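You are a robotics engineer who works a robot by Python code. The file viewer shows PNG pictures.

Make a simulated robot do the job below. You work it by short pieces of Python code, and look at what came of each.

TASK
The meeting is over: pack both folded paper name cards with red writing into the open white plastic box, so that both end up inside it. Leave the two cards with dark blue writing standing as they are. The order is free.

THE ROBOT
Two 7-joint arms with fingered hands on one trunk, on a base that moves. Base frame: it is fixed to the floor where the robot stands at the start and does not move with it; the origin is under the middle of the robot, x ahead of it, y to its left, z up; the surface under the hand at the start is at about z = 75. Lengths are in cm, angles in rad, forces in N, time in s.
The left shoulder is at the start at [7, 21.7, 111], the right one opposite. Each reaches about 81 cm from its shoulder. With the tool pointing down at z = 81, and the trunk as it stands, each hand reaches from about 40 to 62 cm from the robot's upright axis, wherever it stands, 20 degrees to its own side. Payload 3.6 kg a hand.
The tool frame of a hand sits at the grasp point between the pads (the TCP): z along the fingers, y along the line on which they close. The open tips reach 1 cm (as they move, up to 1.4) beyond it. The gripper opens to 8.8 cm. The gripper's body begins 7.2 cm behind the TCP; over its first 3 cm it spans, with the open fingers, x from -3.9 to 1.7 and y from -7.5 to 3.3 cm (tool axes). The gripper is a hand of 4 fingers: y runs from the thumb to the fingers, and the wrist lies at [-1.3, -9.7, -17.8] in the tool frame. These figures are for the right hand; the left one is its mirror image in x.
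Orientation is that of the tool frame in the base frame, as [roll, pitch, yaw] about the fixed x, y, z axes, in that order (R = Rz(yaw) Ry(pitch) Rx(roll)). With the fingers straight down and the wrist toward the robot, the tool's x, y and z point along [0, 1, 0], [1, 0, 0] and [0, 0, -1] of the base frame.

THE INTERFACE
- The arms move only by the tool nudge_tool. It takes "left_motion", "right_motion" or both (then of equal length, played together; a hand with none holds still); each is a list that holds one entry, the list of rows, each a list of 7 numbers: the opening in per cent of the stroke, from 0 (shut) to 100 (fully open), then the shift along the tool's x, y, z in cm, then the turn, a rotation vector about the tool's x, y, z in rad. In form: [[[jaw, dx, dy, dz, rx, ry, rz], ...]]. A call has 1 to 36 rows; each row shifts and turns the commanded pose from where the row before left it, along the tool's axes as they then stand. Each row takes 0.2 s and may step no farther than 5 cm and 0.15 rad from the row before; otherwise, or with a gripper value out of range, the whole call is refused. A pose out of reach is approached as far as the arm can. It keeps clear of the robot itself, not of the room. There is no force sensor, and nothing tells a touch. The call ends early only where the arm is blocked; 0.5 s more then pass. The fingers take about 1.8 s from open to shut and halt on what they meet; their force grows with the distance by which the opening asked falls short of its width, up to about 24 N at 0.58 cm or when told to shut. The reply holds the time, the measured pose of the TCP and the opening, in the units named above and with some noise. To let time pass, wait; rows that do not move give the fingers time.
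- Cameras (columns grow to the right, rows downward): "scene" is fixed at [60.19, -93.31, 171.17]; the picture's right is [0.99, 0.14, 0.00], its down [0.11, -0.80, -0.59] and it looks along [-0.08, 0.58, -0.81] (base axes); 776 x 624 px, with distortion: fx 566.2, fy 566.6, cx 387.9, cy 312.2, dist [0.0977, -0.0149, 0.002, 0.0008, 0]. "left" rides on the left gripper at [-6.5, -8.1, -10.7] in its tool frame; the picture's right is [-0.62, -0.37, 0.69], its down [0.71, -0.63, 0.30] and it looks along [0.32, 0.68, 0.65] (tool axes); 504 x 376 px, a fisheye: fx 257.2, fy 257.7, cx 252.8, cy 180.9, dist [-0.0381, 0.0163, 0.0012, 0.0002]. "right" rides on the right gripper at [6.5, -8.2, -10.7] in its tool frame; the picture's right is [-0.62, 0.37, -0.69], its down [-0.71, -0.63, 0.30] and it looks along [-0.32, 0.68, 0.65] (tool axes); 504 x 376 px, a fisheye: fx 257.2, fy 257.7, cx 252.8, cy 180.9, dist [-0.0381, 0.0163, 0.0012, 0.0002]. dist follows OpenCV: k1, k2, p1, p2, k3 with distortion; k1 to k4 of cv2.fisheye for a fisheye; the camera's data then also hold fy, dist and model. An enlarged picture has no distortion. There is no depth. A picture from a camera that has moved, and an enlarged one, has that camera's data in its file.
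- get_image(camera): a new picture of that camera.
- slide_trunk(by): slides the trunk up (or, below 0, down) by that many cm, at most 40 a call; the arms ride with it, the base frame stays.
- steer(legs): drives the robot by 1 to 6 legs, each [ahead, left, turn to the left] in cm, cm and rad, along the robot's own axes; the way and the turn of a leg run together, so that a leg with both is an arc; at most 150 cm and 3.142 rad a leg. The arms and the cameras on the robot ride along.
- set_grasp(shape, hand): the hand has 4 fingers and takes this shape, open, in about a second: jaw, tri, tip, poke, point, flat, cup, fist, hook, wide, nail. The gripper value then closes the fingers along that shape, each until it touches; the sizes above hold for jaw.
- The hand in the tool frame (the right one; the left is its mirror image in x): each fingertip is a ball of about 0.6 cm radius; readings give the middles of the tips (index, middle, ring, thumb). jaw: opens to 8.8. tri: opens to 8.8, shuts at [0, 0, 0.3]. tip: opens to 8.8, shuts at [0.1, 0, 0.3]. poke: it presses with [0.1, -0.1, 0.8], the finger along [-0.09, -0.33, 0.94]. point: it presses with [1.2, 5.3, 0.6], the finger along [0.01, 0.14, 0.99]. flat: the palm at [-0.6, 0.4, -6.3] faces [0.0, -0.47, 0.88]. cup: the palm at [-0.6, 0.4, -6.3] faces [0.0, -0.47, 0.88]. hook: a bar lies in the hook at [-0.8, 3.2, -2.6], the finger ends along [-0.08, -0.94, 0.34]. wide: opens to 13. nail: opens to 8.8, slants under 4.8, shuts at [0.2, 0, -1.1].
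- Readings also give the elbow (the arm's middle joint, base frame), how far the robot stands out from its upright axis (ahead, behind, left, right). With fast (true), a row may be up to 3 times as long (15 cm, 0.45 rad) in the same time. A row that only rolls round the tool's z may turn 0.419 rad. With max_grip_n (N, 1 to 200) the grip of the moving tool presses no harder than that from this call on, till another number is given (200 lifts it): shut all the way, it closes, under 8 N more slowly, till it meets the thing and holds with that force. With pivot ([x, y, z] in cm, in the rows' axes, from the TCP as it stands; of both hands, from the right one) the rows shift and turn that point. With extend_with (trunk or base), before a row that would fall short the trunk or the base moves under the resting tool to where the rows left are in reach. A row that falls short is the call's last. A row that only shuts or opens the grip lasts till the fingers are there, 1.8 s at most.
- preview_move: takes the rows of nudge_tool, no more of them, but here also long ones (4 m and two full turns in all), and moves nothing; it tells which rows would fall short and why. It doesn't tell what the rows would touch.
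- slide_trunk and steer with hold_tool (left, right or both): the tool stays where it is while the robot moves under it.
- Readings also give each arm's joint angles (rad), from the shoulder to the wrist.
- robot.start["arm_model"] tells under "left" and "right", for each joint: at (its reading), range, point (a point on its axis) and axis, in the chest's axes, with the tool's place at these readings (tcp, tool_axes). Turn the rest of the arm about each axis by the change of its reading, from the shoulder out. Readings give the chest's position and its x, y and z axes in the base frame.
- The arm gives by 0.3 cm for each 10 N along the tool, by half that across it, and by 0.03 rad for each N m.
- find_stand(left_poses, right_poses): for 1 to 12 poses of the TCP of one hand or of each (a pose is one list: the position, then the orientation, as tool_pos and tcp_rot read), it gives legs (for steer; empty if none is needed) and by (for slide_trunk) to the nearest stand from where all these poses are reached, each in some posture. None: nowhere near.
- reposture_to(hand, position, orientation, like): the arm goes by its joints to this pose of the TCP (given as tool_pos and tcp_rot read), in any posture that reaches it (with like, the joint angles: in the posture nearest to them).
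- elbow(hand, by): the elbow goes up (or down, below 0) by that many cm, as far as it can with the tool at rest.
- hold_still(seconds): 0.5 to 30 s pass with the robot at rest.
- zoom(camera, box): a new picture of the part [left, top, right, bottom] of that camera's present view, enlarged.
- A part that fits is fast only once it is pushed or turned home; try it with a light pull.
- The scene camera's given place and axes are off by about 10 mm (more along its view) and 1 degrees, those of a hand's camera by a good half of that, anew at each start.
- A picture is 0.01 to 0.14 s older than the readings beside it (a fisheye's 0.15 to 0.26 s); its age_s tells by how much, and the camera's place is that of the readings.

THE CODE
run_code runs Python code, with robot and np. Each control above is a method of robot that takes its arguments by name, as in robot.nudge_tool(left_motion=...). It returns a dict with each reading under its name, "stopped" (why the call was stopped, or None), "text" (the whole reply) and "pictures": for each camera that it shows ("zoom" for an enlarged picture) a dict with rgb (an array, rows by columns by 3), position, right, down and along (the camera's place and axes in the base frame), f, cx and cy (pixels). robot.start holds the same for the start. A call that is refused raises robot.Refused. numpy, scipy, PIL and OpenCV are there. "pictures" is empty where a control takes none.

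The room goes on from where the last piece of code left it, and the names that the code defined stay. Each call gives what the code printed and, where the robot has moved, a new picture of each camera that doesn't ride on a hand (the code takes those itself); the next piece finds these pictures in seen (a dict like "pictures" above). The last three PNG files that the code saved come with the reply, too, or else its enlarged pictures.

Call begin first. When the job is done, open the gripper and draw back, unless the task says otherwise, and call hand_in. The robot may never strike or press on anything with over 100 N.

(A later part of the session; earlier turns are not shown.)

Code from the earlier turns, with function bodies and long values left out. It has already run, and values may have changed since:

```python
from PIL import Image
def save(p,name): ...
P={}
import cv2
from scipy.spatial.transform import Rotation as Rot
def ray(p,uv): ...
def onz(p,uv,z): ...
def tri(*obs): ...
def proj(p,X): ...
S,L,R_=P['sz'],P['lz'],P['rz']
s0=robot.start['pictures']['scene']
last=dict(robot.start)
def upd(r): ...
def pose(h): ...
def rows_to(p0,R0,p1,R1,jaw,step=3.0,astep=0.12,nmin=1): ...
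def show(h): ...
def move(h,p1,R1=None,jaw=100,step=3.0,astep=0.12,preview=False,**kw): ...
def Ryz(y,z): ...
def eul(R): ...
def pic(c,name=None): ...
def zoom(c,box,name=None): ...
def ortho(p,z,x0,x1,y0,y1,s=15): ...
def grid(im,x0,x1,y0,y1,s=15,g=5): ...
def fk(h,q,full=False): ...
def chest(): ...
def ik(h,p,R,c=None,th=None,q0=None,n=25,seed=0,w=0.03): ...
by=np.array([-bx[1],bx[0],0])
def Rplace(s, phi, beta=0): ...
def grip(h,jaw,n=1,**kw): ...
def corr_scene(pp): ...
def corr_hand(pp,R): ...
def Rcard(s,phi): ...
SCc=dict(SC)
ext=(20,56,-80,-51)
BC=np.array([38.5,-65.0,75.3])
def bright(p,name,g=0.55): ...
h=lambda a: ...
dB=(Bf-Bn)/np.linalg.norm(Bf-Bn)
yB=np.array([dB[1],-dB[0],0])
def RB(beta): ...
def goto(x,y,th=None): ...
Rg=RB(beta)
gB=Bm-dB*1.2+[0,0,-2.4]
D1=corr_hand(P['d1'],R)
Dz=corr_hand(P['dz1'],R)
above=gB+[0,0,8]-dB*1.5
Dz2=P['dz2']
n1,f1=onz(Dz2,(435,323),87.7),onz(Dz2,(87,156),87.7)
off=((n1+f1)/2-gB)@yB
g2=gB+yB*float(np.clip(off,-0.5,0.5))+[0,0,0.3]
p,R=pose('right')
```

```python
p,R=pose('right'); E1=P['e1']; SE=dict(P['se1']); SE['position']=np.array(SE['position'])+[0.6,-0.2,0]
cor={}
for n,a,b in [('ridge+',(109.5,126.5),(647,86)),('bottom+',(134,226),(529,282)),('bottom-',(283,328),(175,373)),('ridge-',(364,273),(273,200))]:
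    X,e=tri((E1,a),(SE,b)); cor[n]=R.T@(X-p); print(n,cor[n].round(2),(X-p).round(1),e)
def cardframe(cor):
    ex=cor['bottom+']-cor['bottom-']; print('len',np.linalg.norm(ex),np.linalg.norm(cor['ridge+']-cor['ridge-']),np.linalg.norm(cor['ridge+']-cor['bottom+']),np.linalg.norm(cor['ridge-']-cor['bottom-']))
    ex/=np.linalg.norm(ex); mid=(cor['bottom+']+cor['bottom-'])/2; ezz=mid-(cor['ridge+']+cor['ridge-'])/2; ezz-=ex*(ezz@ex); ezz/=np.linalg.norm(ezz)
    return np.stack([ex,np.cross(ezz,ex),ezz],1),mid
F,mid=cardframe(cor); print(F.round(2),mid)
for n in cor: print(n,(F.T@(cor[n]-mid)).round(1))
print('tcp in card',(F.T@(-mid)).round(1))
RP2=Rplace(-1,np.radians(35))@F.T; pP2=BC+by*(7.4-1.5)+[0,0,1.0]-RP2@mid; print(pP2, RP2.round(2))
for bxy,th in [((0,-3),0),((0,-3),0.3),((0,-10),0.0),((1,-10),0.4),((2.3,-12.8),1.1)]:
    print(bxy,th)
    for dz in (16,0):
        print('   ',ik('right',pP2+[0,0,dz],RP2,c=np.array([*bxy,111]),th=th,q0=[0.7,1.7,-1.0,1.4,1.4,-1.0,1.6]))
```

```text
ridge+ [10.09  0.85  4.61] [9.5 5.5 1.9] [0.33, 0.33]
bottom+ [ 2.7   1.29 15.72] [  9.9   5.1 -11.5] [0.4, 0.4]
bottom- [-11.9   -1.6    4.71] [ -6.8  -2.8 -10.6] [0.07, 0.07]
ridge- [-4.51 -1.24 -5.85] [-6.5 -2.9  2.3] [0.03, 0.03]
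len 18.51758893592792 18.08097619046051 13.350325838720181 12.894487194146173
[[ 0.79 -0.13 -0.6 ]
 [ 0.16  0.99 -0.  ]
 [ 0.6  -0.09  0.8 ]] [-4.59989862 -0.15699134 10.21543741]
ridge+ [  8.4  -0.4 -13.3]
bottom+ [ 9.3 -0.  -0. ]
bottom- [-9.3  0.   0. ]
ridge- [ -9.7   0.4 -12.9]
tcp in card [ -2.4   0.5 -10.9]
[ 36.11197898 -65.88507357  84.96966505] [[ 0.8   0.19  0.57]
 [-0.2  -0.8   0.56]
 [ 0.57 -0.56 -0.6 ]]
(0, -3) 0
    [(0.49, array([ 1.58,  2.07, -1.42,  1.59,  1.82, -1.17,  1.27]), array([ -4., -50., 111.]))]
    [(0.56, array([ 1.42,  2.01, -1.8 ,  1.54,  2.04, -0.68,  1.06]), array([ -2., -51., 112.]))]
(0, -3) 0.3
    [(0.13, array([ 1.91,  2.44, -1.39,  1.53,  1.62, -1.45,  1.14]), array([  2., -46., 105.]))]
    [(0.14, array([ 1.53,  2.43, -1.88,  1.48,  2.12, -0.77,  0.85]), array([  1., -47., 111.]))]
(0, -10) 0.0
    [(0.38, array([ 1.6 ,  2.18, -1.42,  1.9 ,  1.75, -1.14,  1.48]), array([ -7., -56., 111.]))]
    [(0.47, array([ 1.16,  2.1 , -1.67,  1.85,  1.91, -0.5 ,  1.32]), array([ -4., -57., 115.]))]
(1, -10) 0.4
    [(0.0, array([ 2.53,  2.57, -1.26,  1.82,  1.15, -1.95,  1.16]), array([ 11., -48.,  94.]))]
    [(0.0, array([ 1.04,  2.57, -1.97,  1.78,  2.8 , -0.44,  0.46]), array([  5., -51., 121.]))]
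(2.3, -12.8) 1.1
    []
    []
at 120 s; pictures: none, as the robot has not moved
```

```python
t=last['robot x, y, heading'][2]; Rz=Rot.from_euler('z',t).as_matrix(); b=np.array(last['robot x, y, heading'][:2]+[0])
Rc=Rz@Rplace(-1,np.radians(15))@F.T; pc=b+Rz@np.array([42,-58,105])
r=move('right',pc,Rc,jaw=0,step=2.0,astep=0.07,preview=True)
if 'every row is in reach' in r['text']:
    move('right',pc,Rc,jaw=0,step=2.0,astep=0.07)
    r=goto(0,-3)
    if not r['stopped']:
        r=upd(robot.steer(legs=[[0,0,-last['robot x, y, heading'][2]]])); print(r['stopped']); show('right'); show('left')
```

```text
every row is in reach
right fingertips at the last pose, as now bent (base frame): [[73.6, -1.4, 105.0], [73.0, -2.4, 104.1], [72.1, -3.5, 103.6], [72.3, -1.5, 105.0]]
right [ 72.99  -2.05 104.9 ] [-2.814 -0.66   1.109] w 0.0 q [0.846, 2.19, -0.922, 1.871, 1.698, -0.794, 1.581] elbow [41.91, -35.78, 121.79] base [2.44, -12.84, 1.098] chest [2.28, -12.75, 111.03] t 124.8
stopped: None
right [ 70.83   7.54 104.92] [-2.813 -0.662  1.107] w 0.0 q [0.846, 2.19, -0.92, 1.869, 1.7, -0.796, 1.58] elbow [39.46, -26.05, 122.04] base [-0.01, -2.84, 1.096] chest [-0.12, -3.11, 110.99] t 127.1
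None
right [ 40.04 -62.36 105.06] [-2.813 -0.658 -0.022] w 0.0 q [0.846, 2.19, -0.92, 1.869, 1.7, -0.796, 1.58] elbow [-3.75, -48.27, 121.73] base [-0.26, -2.94, -0.038] chest [-0.07, -3.0, 111.1] t 135.0
left [ 38.96  23.73 113.74] [-3.141  0.     1.538] w 8.74 q [2.028, 1.522, -1.26, 2.285, -1.497, 1.669, -2.377] elbow [12.15, 45.79, 113.63] base [-0.26, -2.94, -0.038] chest [-0.07, -3.0, 111.1] t 135.0
at 135 s; pictures: scene
```

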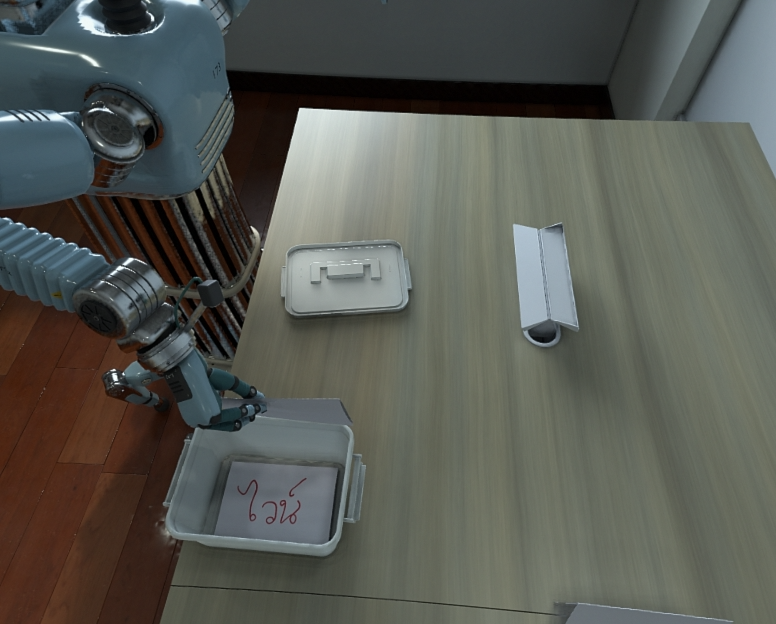

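```python
RP2=Rplace(-1,np.radians(33))@F.T; pP2=BC+by*(7.4-1.5)+[0,0,0.8]-RP2@mid; print(pP2)
move('right',pP2+[0,0,14],RP2,jaw=0,step=1.5,astep=0.05)
upd(robot.hold_still(seconds=0.7)); show('right')
p,R=pose('right')
P['f1']=corr_hand(pic('right','right.png'),R)
P['sf1']=zoom('scene',[120,330,400,590],'z1.png')
SF=dict(P['sf1']); SF['position']=SCc['position']
im=P['sf1']['rgb'].copy()
for n in cor:
    u,v=proj(SF,p+R@cor[n])[0]; cv2.circle(im,(int(u),int(v)),4,(0,255,0),1)
Image.fromarray(im).save('z1.png')
Image.fromarray(np.hstack([grid(ortho(q,86,*ext,s=14),*ext,s=14) for q in (P['f1'],SF)])).save('z2.png')
move('right',pP2,RP2,jaw=0,step=1.5,preview=True)
```

```text
[ 36.0972664  -65.57879693  84.99714498]
right [ 36.08 -65.7   98.78] [-2.435 -0.615 -0.223] w 0.0 q [1.038, 2.114, -1.227, 1.642, 2.096, -0.862, 1.187] elbow [-4.13, -49.78, 117.73] base [-0.26, -2.94, -0.038] chest [-0.01, -3.02, 111.0] t 136.8
right [ 35.94 -65.53  98.78] [-2.438 -0.616 -0.225] w 0.0 q [1.037, 2.114, -1.225, 1.644, 2.094, -0.862, 1.189] elbow [-4.24, -49.6, 118.0] base [-0.26, -2.94, -0.038] chest [0.01, -2.97, 111.0] t 137.6
every row is in reach
right fingertips at the last pose, as now bent (base frame): [[36.9, -65.8, 85.1], [35.7, -65.4, 84.3], [34.4, -65.0, 83.9], [36.2, -64.7, 85.4]]
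at 138 s; pictures: scene, right.png, z1.png, z2.png
```

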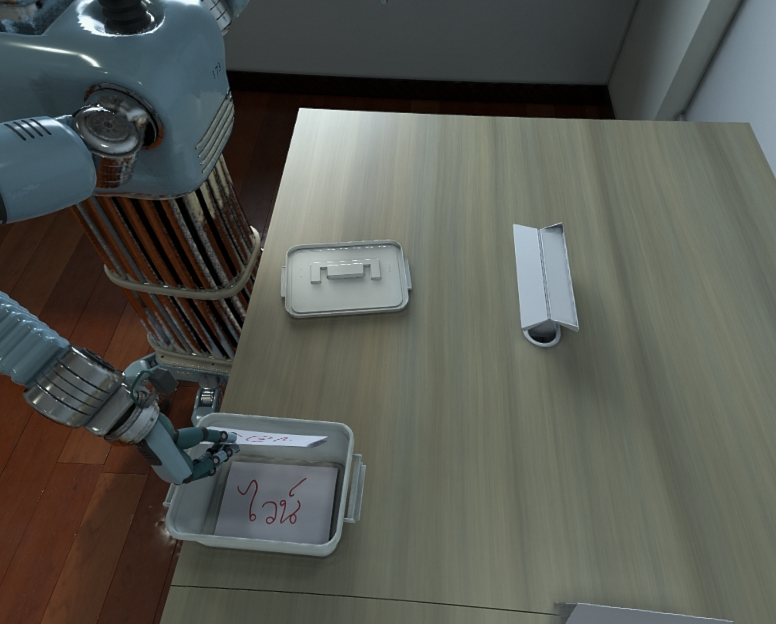

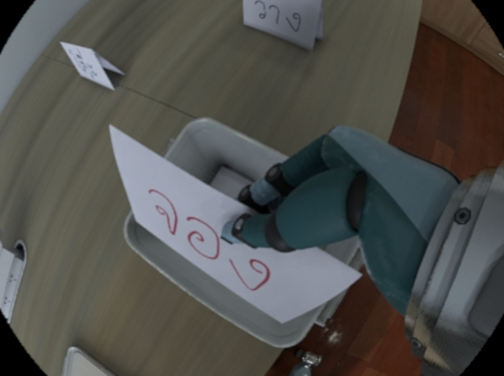

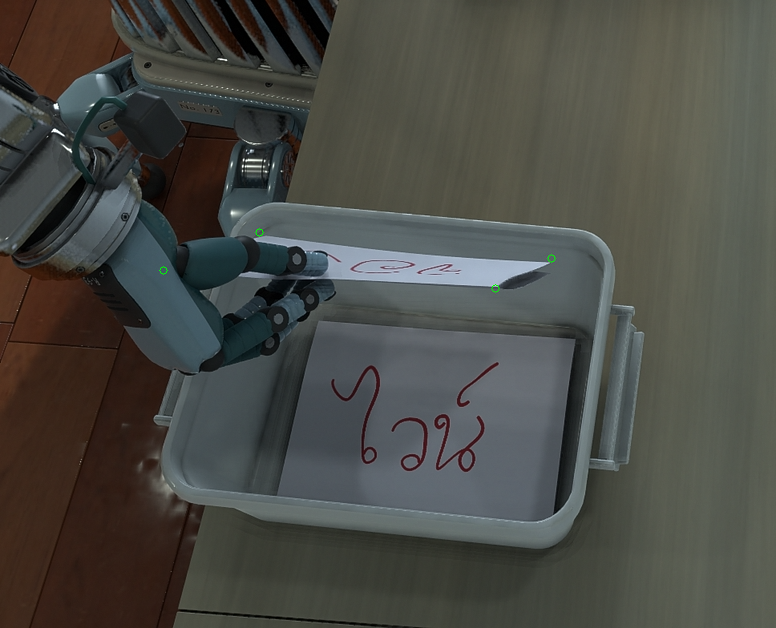

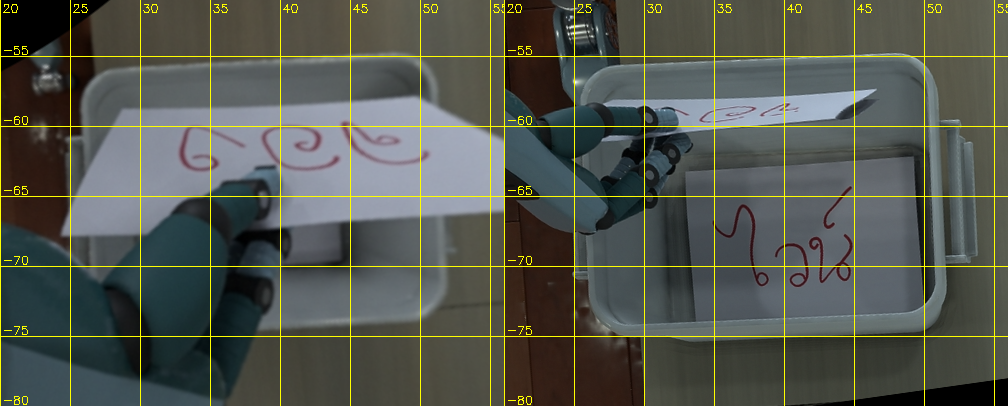

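```python
pP2=pP2+[0.3,0,0]
move('right',pP2+[0,0,3.5],RP2,jaw=0,step=1.0)
upd(robot.hold_still(seconds=0.5)); show('right')
P['f2']=pic('right','right.png')
P['sf2']=zoom('scene',[120,360,380,580],'z1.png')
```

```text
right [ 36.57 -65.71  88.63] [-2.426 -0.612 -0.222] w 0.0 q [1.054, 1.998, -1.482, 1.593, 2.143, -0.634, 1.07] elbow [-1.89, -51.07, 115.6] base [-0.26, -2.94, -0.038] chest [0.0, -2.98, 111.0] t 140.2
right [ 36.55 -65.73  88.64] [-2.427 -0.613 -0.222] w 0.0 q [1.052, 1.998, -1.482, 1.593, 2.142, -0.634, 1.072] elbow [-1.89, -51.07, 115.6] base [-0.26, -2.94, -0.038] chest [0.0, -2.98, 111.0] t 140.8
at 141 s; pictures: scene, right.png, z1.png
```

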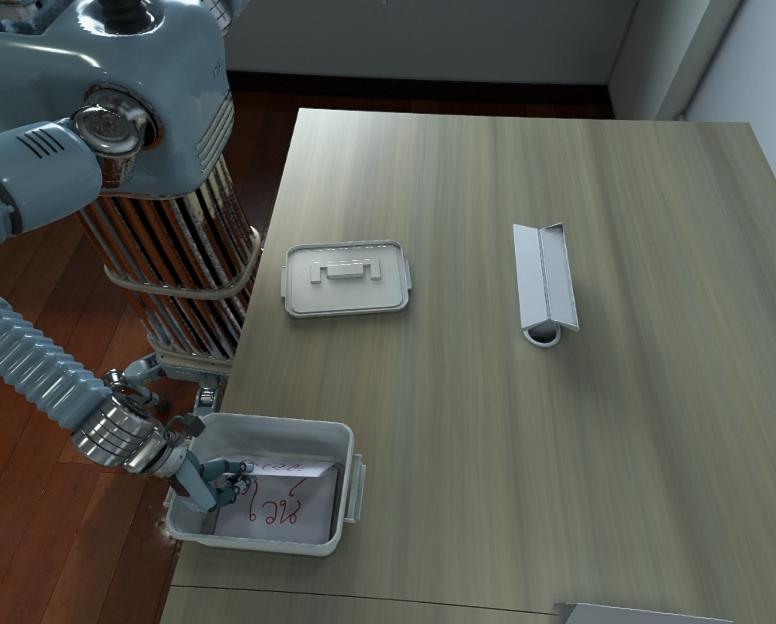

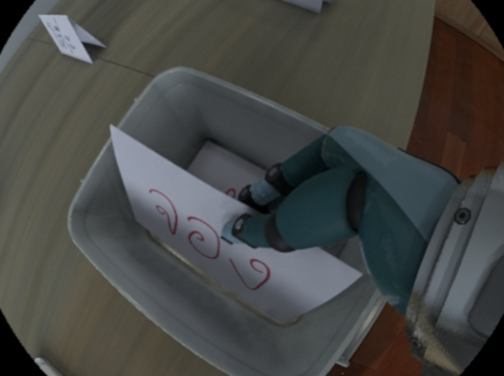

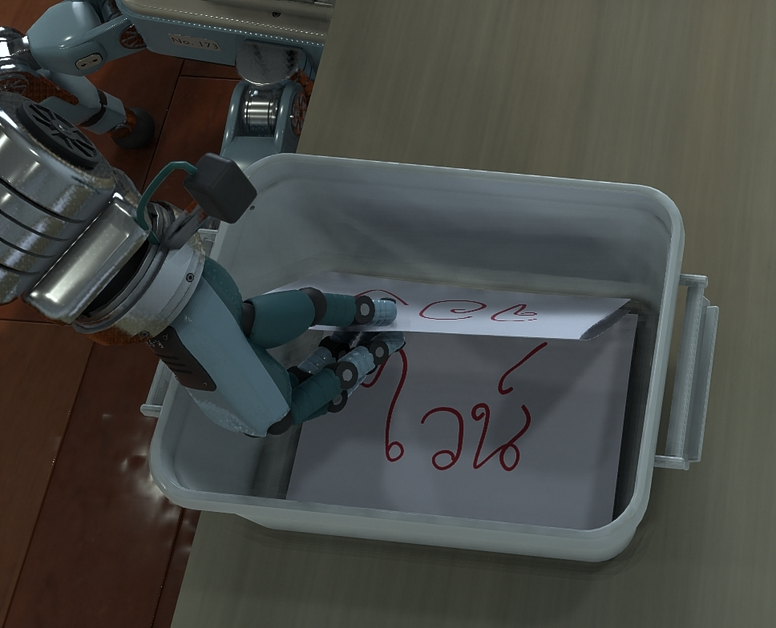

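```python
move('right',pP2,RP2,jaw=0,step=0.7)
upd(robot.hold_still(seconds=0.5))
P['sf3']=zoom('scene',[120,360,380,580],'z1.png')
r=upd(robot.nudge_tool(right_motion=[[[float(j),0,0,0,0,0,0] for j in (5,10,15,20,25,25)]])); show('right')
upd(robot.hold_still(seconds=0.7))
P['f4']=pic('right','right.png')
P['sf4']=zoom('scene',[120,360,380,580],'z2.png')
```

```text
right [ 36.21 -65.62  85.13] [-2.428 -0.607 -0.223] w 0.0 q [1.054, 1.957, -1.571, 1.576, 2.171, -0.548, 1.033] elbow [-1.19, -51.41, 114.9] base [-0.26, -2.94, -0.038] chest [-0.02, -3.0, 111.0] t 142.5
right [ 36.2  -65.61  85.13] [-2.428 -0.607 -0.227] w 2.36 q [1.054, 1.957, -1.571, 1.576, 2.171, -0.548, 1.033] elbow [-1.19, -51.41, 114.9] base [-0.26, -2.94, -0.038] chest [0.0, -2.99, 111.0] t 145.2
at 146 s; pictures: scene, z1.png, right.png, z2.png
```

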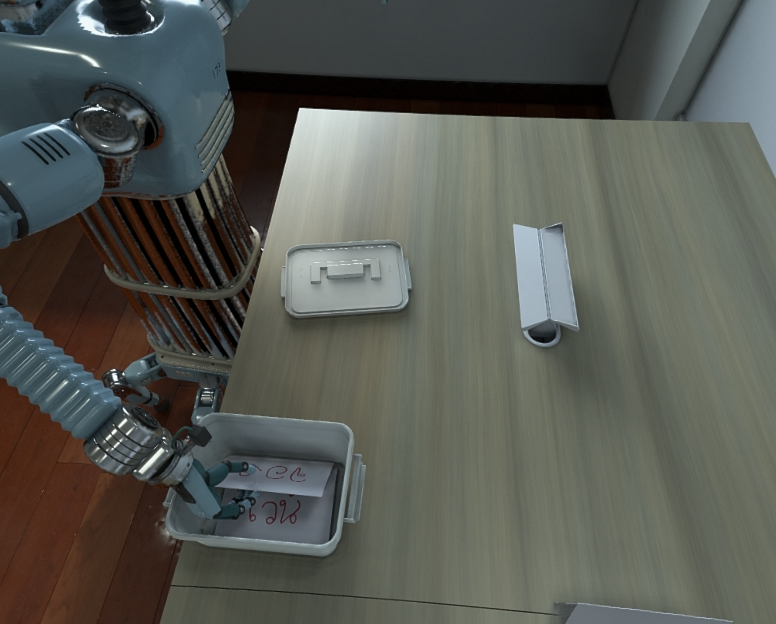

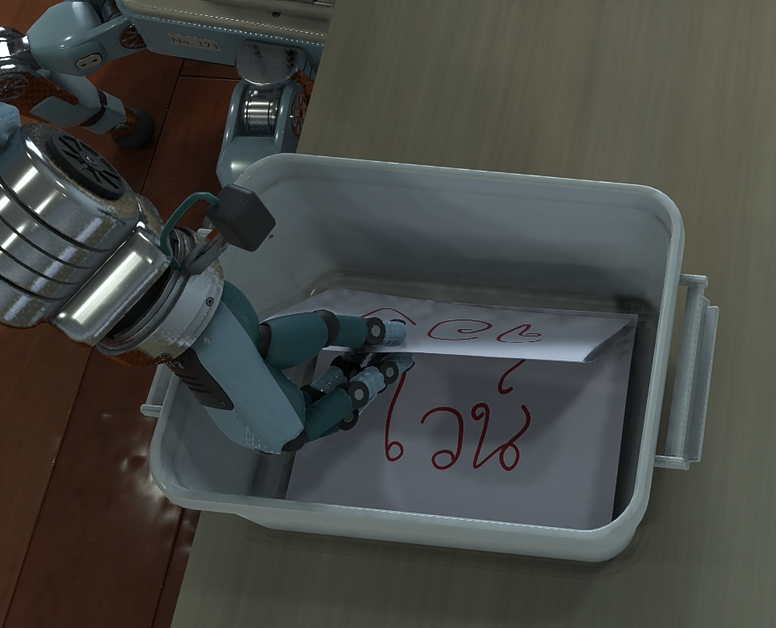

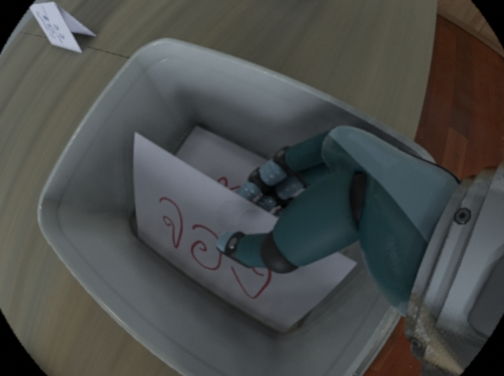

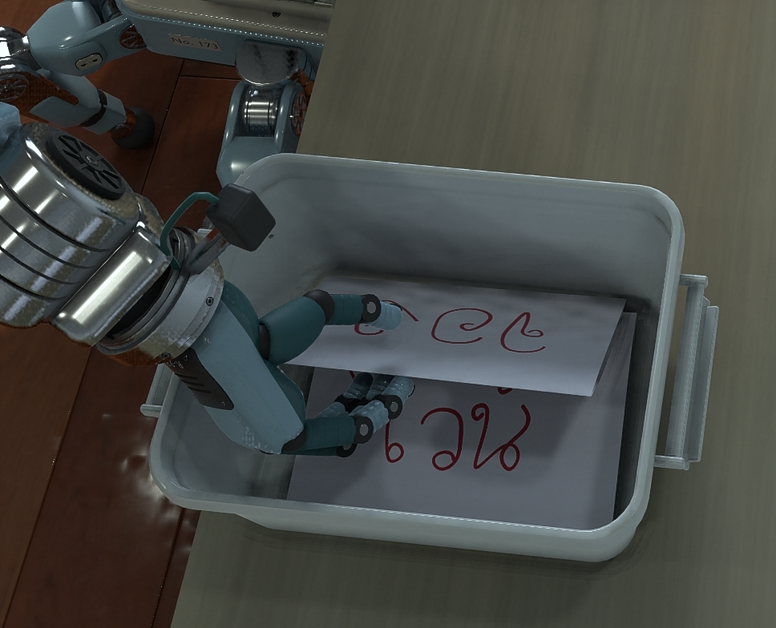

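```python
p,R=pose('right')
upc=-Rplace(-1,np.radians(30))[:,2]
move('right',p+upc*4.5,R,jaw=25,step=0.4)
upd(robot.hold_still(seconds=1.0))
P['f5']=pic('right','z2.png')
p,R=pose('right')
move('right',p+[0,0,9],R,jaw=25,step=1.2)
upd(robot.hold_still(seconds=1.0))
P['f6']=pic('right','right.png')
P['sf6']=zoom('scene',[140,360,400,580],'z1.png')
```

```text
right [ 36.51 -67.7   88.92] [-2.428 -0.607 -0.227] w 2.37 q [1.072, 1.965, -1.48, 1.501, 2.173, -0.682, 1.019] elbow [-1.32, -51.32, 115.12] base [-0.26, -2.94, -0.038] chest [0.0, -2.99, 111.0] t 148.8
right [ 36.4  -67.8   98.05] [-2.429 -0.608 -0.225] w 2.37 q [1.049, 2.044, -1.239, 1.525, 2.108, -0.899, 1.126] elbow [-2.97, -50.76, 116.81] base [-0.26, -2.94, -0.038] chest [-0.02, -2.98, 111.0] t 151.9
at 153 s; pictures: scene, z2.png, right.png, z1.png
```

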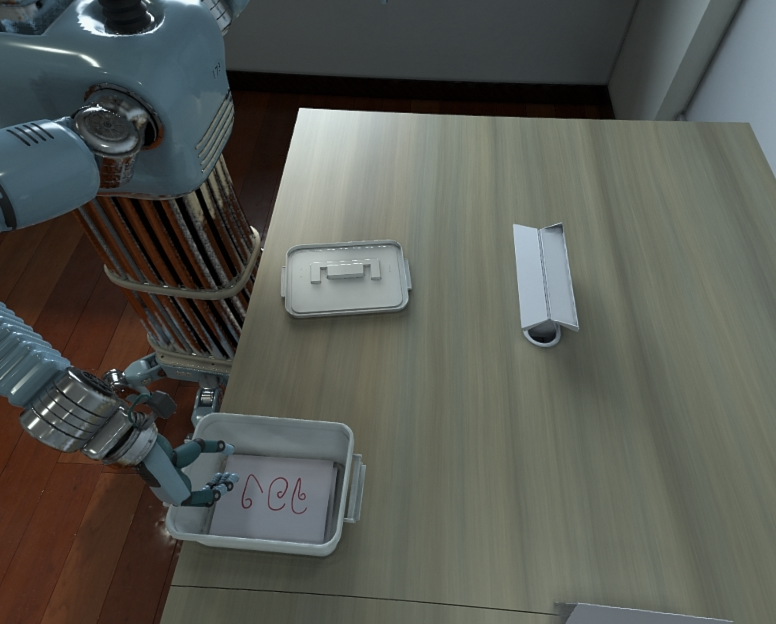

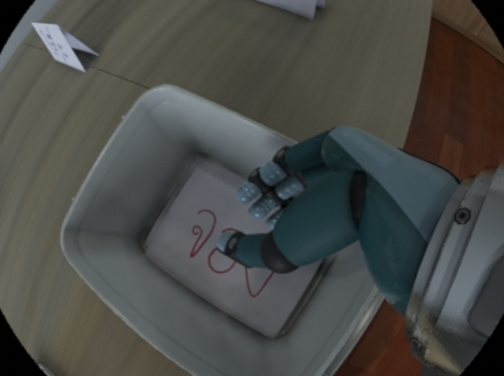

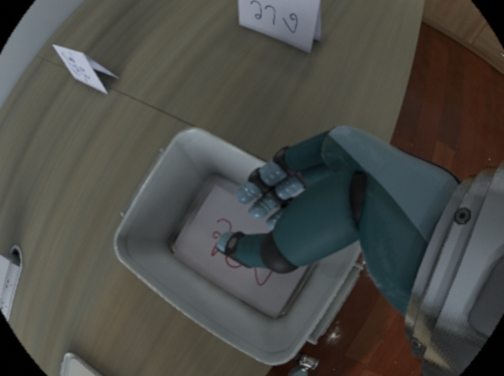

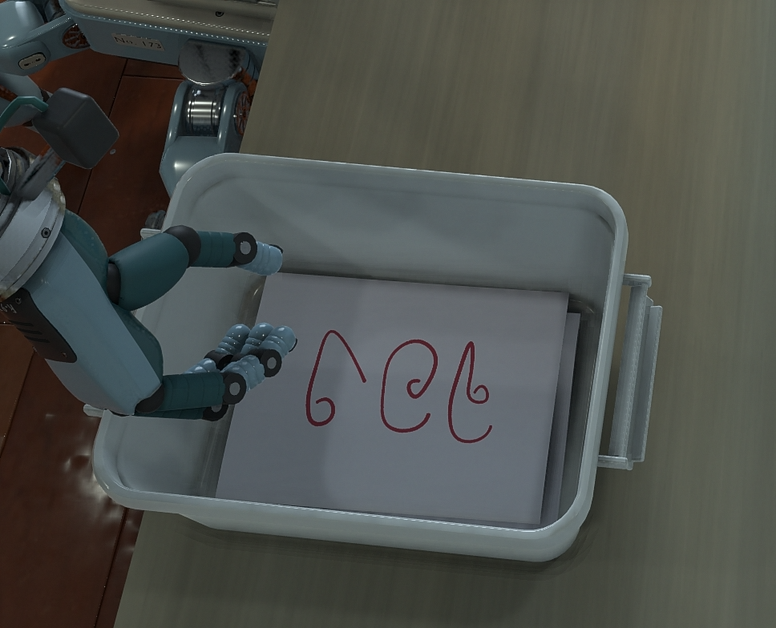

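```python
zb=zoom('right',[35,25,135,110]); zc=zoom('right',[225,0,335,70])
Image.fromarray(np.hstack([zb['rgb'],zc['rgb']])).save('z1.png')
move('right',[40,-50,110],Ryz([0.2,-1,0],[0.1,0,-1]),jaw=100,step=2.0,astep=0.08)
upd(robot.hold_still(seconds=3.0)); show('right')
p,R=pose('right')
P['g1']=corr_hand(zoom('right',[60,60,280,270],'z2.png'),R)
P['sg']=zoom('scene',[140,390,400,590])
sE=pic('scene')
Image.fromarray(np.vstack([np.hstack([P['sb']['rgb'],P['sg']['rgb']]),np.hstack([s0['rgb'],sE['rgb']])])).save('z3.png')
```

```text
right [ 40.05 -49.93 109.95] [ 3.118 -0.099  0.199] w 8.15 q [0.328, 2.142, -0.091, 2.039, 1.501, -1.557, 1.728] elbow [3.48, -48.49, 126.11] base [-0.26, -2.94, -0.038] chest [0.01, -2.97, 111.0] t 155.8
right [ 40.03 -49.95 109.95] [ 3.12  -0.099  0.198] w 8.15 q [0.328, 2.142, -0.091, 2.039, 1.501, -1.555, 1.728] elbow [3.48, -48.49, 126.11] base [-0.26, -2.94, -0.038] chest [0.0, -2.98, 111.0] t 158.9
at 160 s; pictures: scene, z1.png, z2.png, z3.png
```

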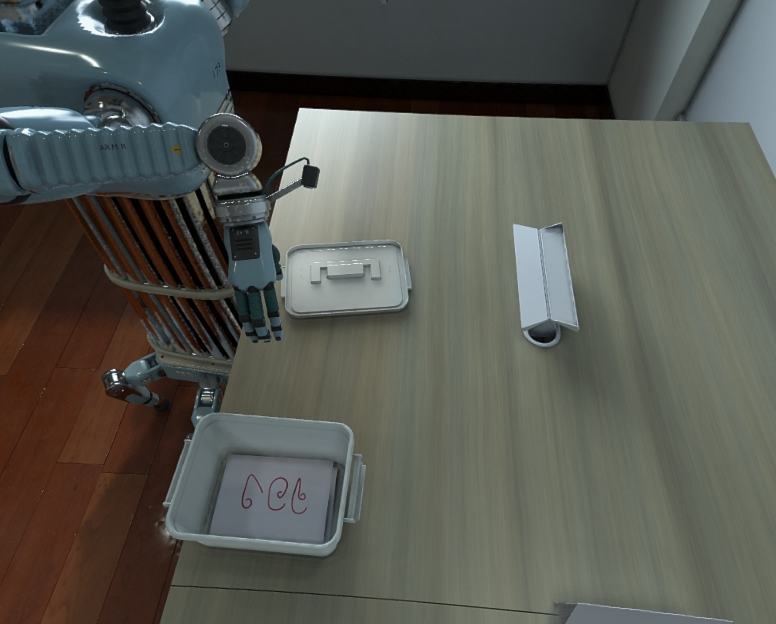

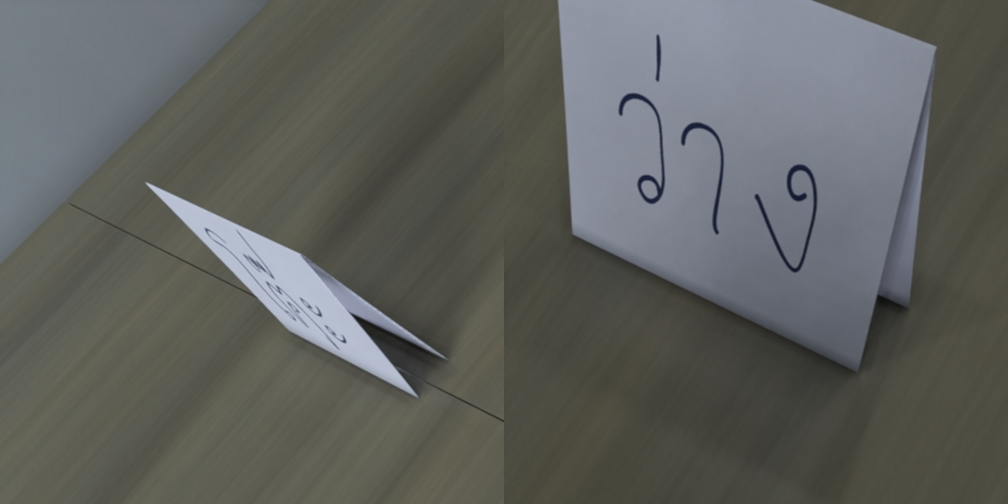

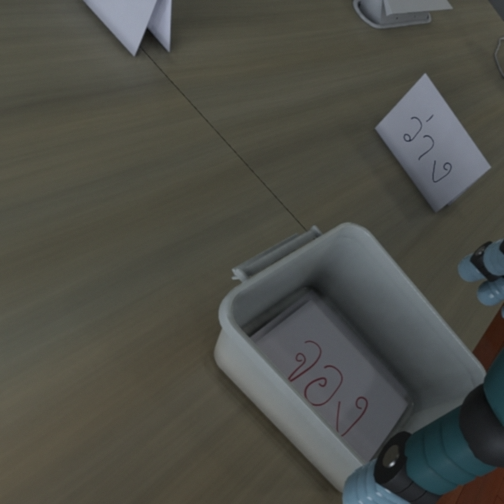

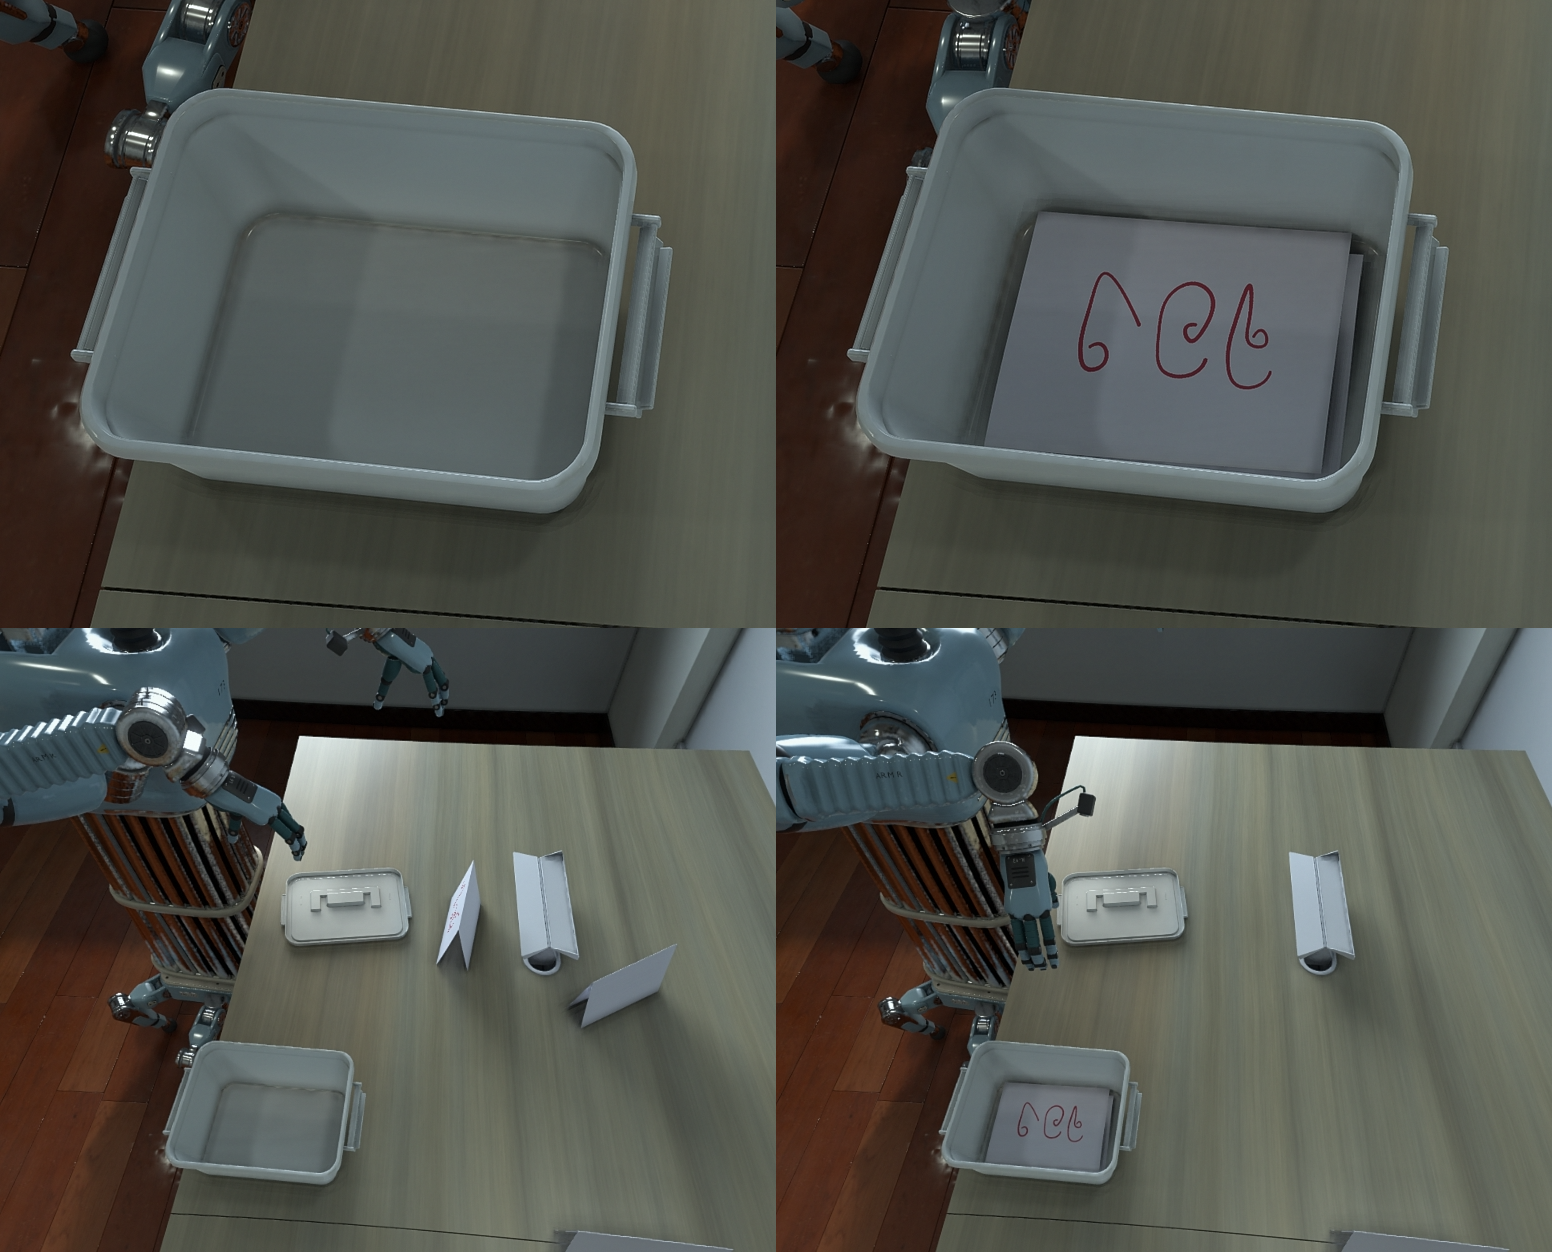

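Request:
hand_in()

```text
Handed in.
```

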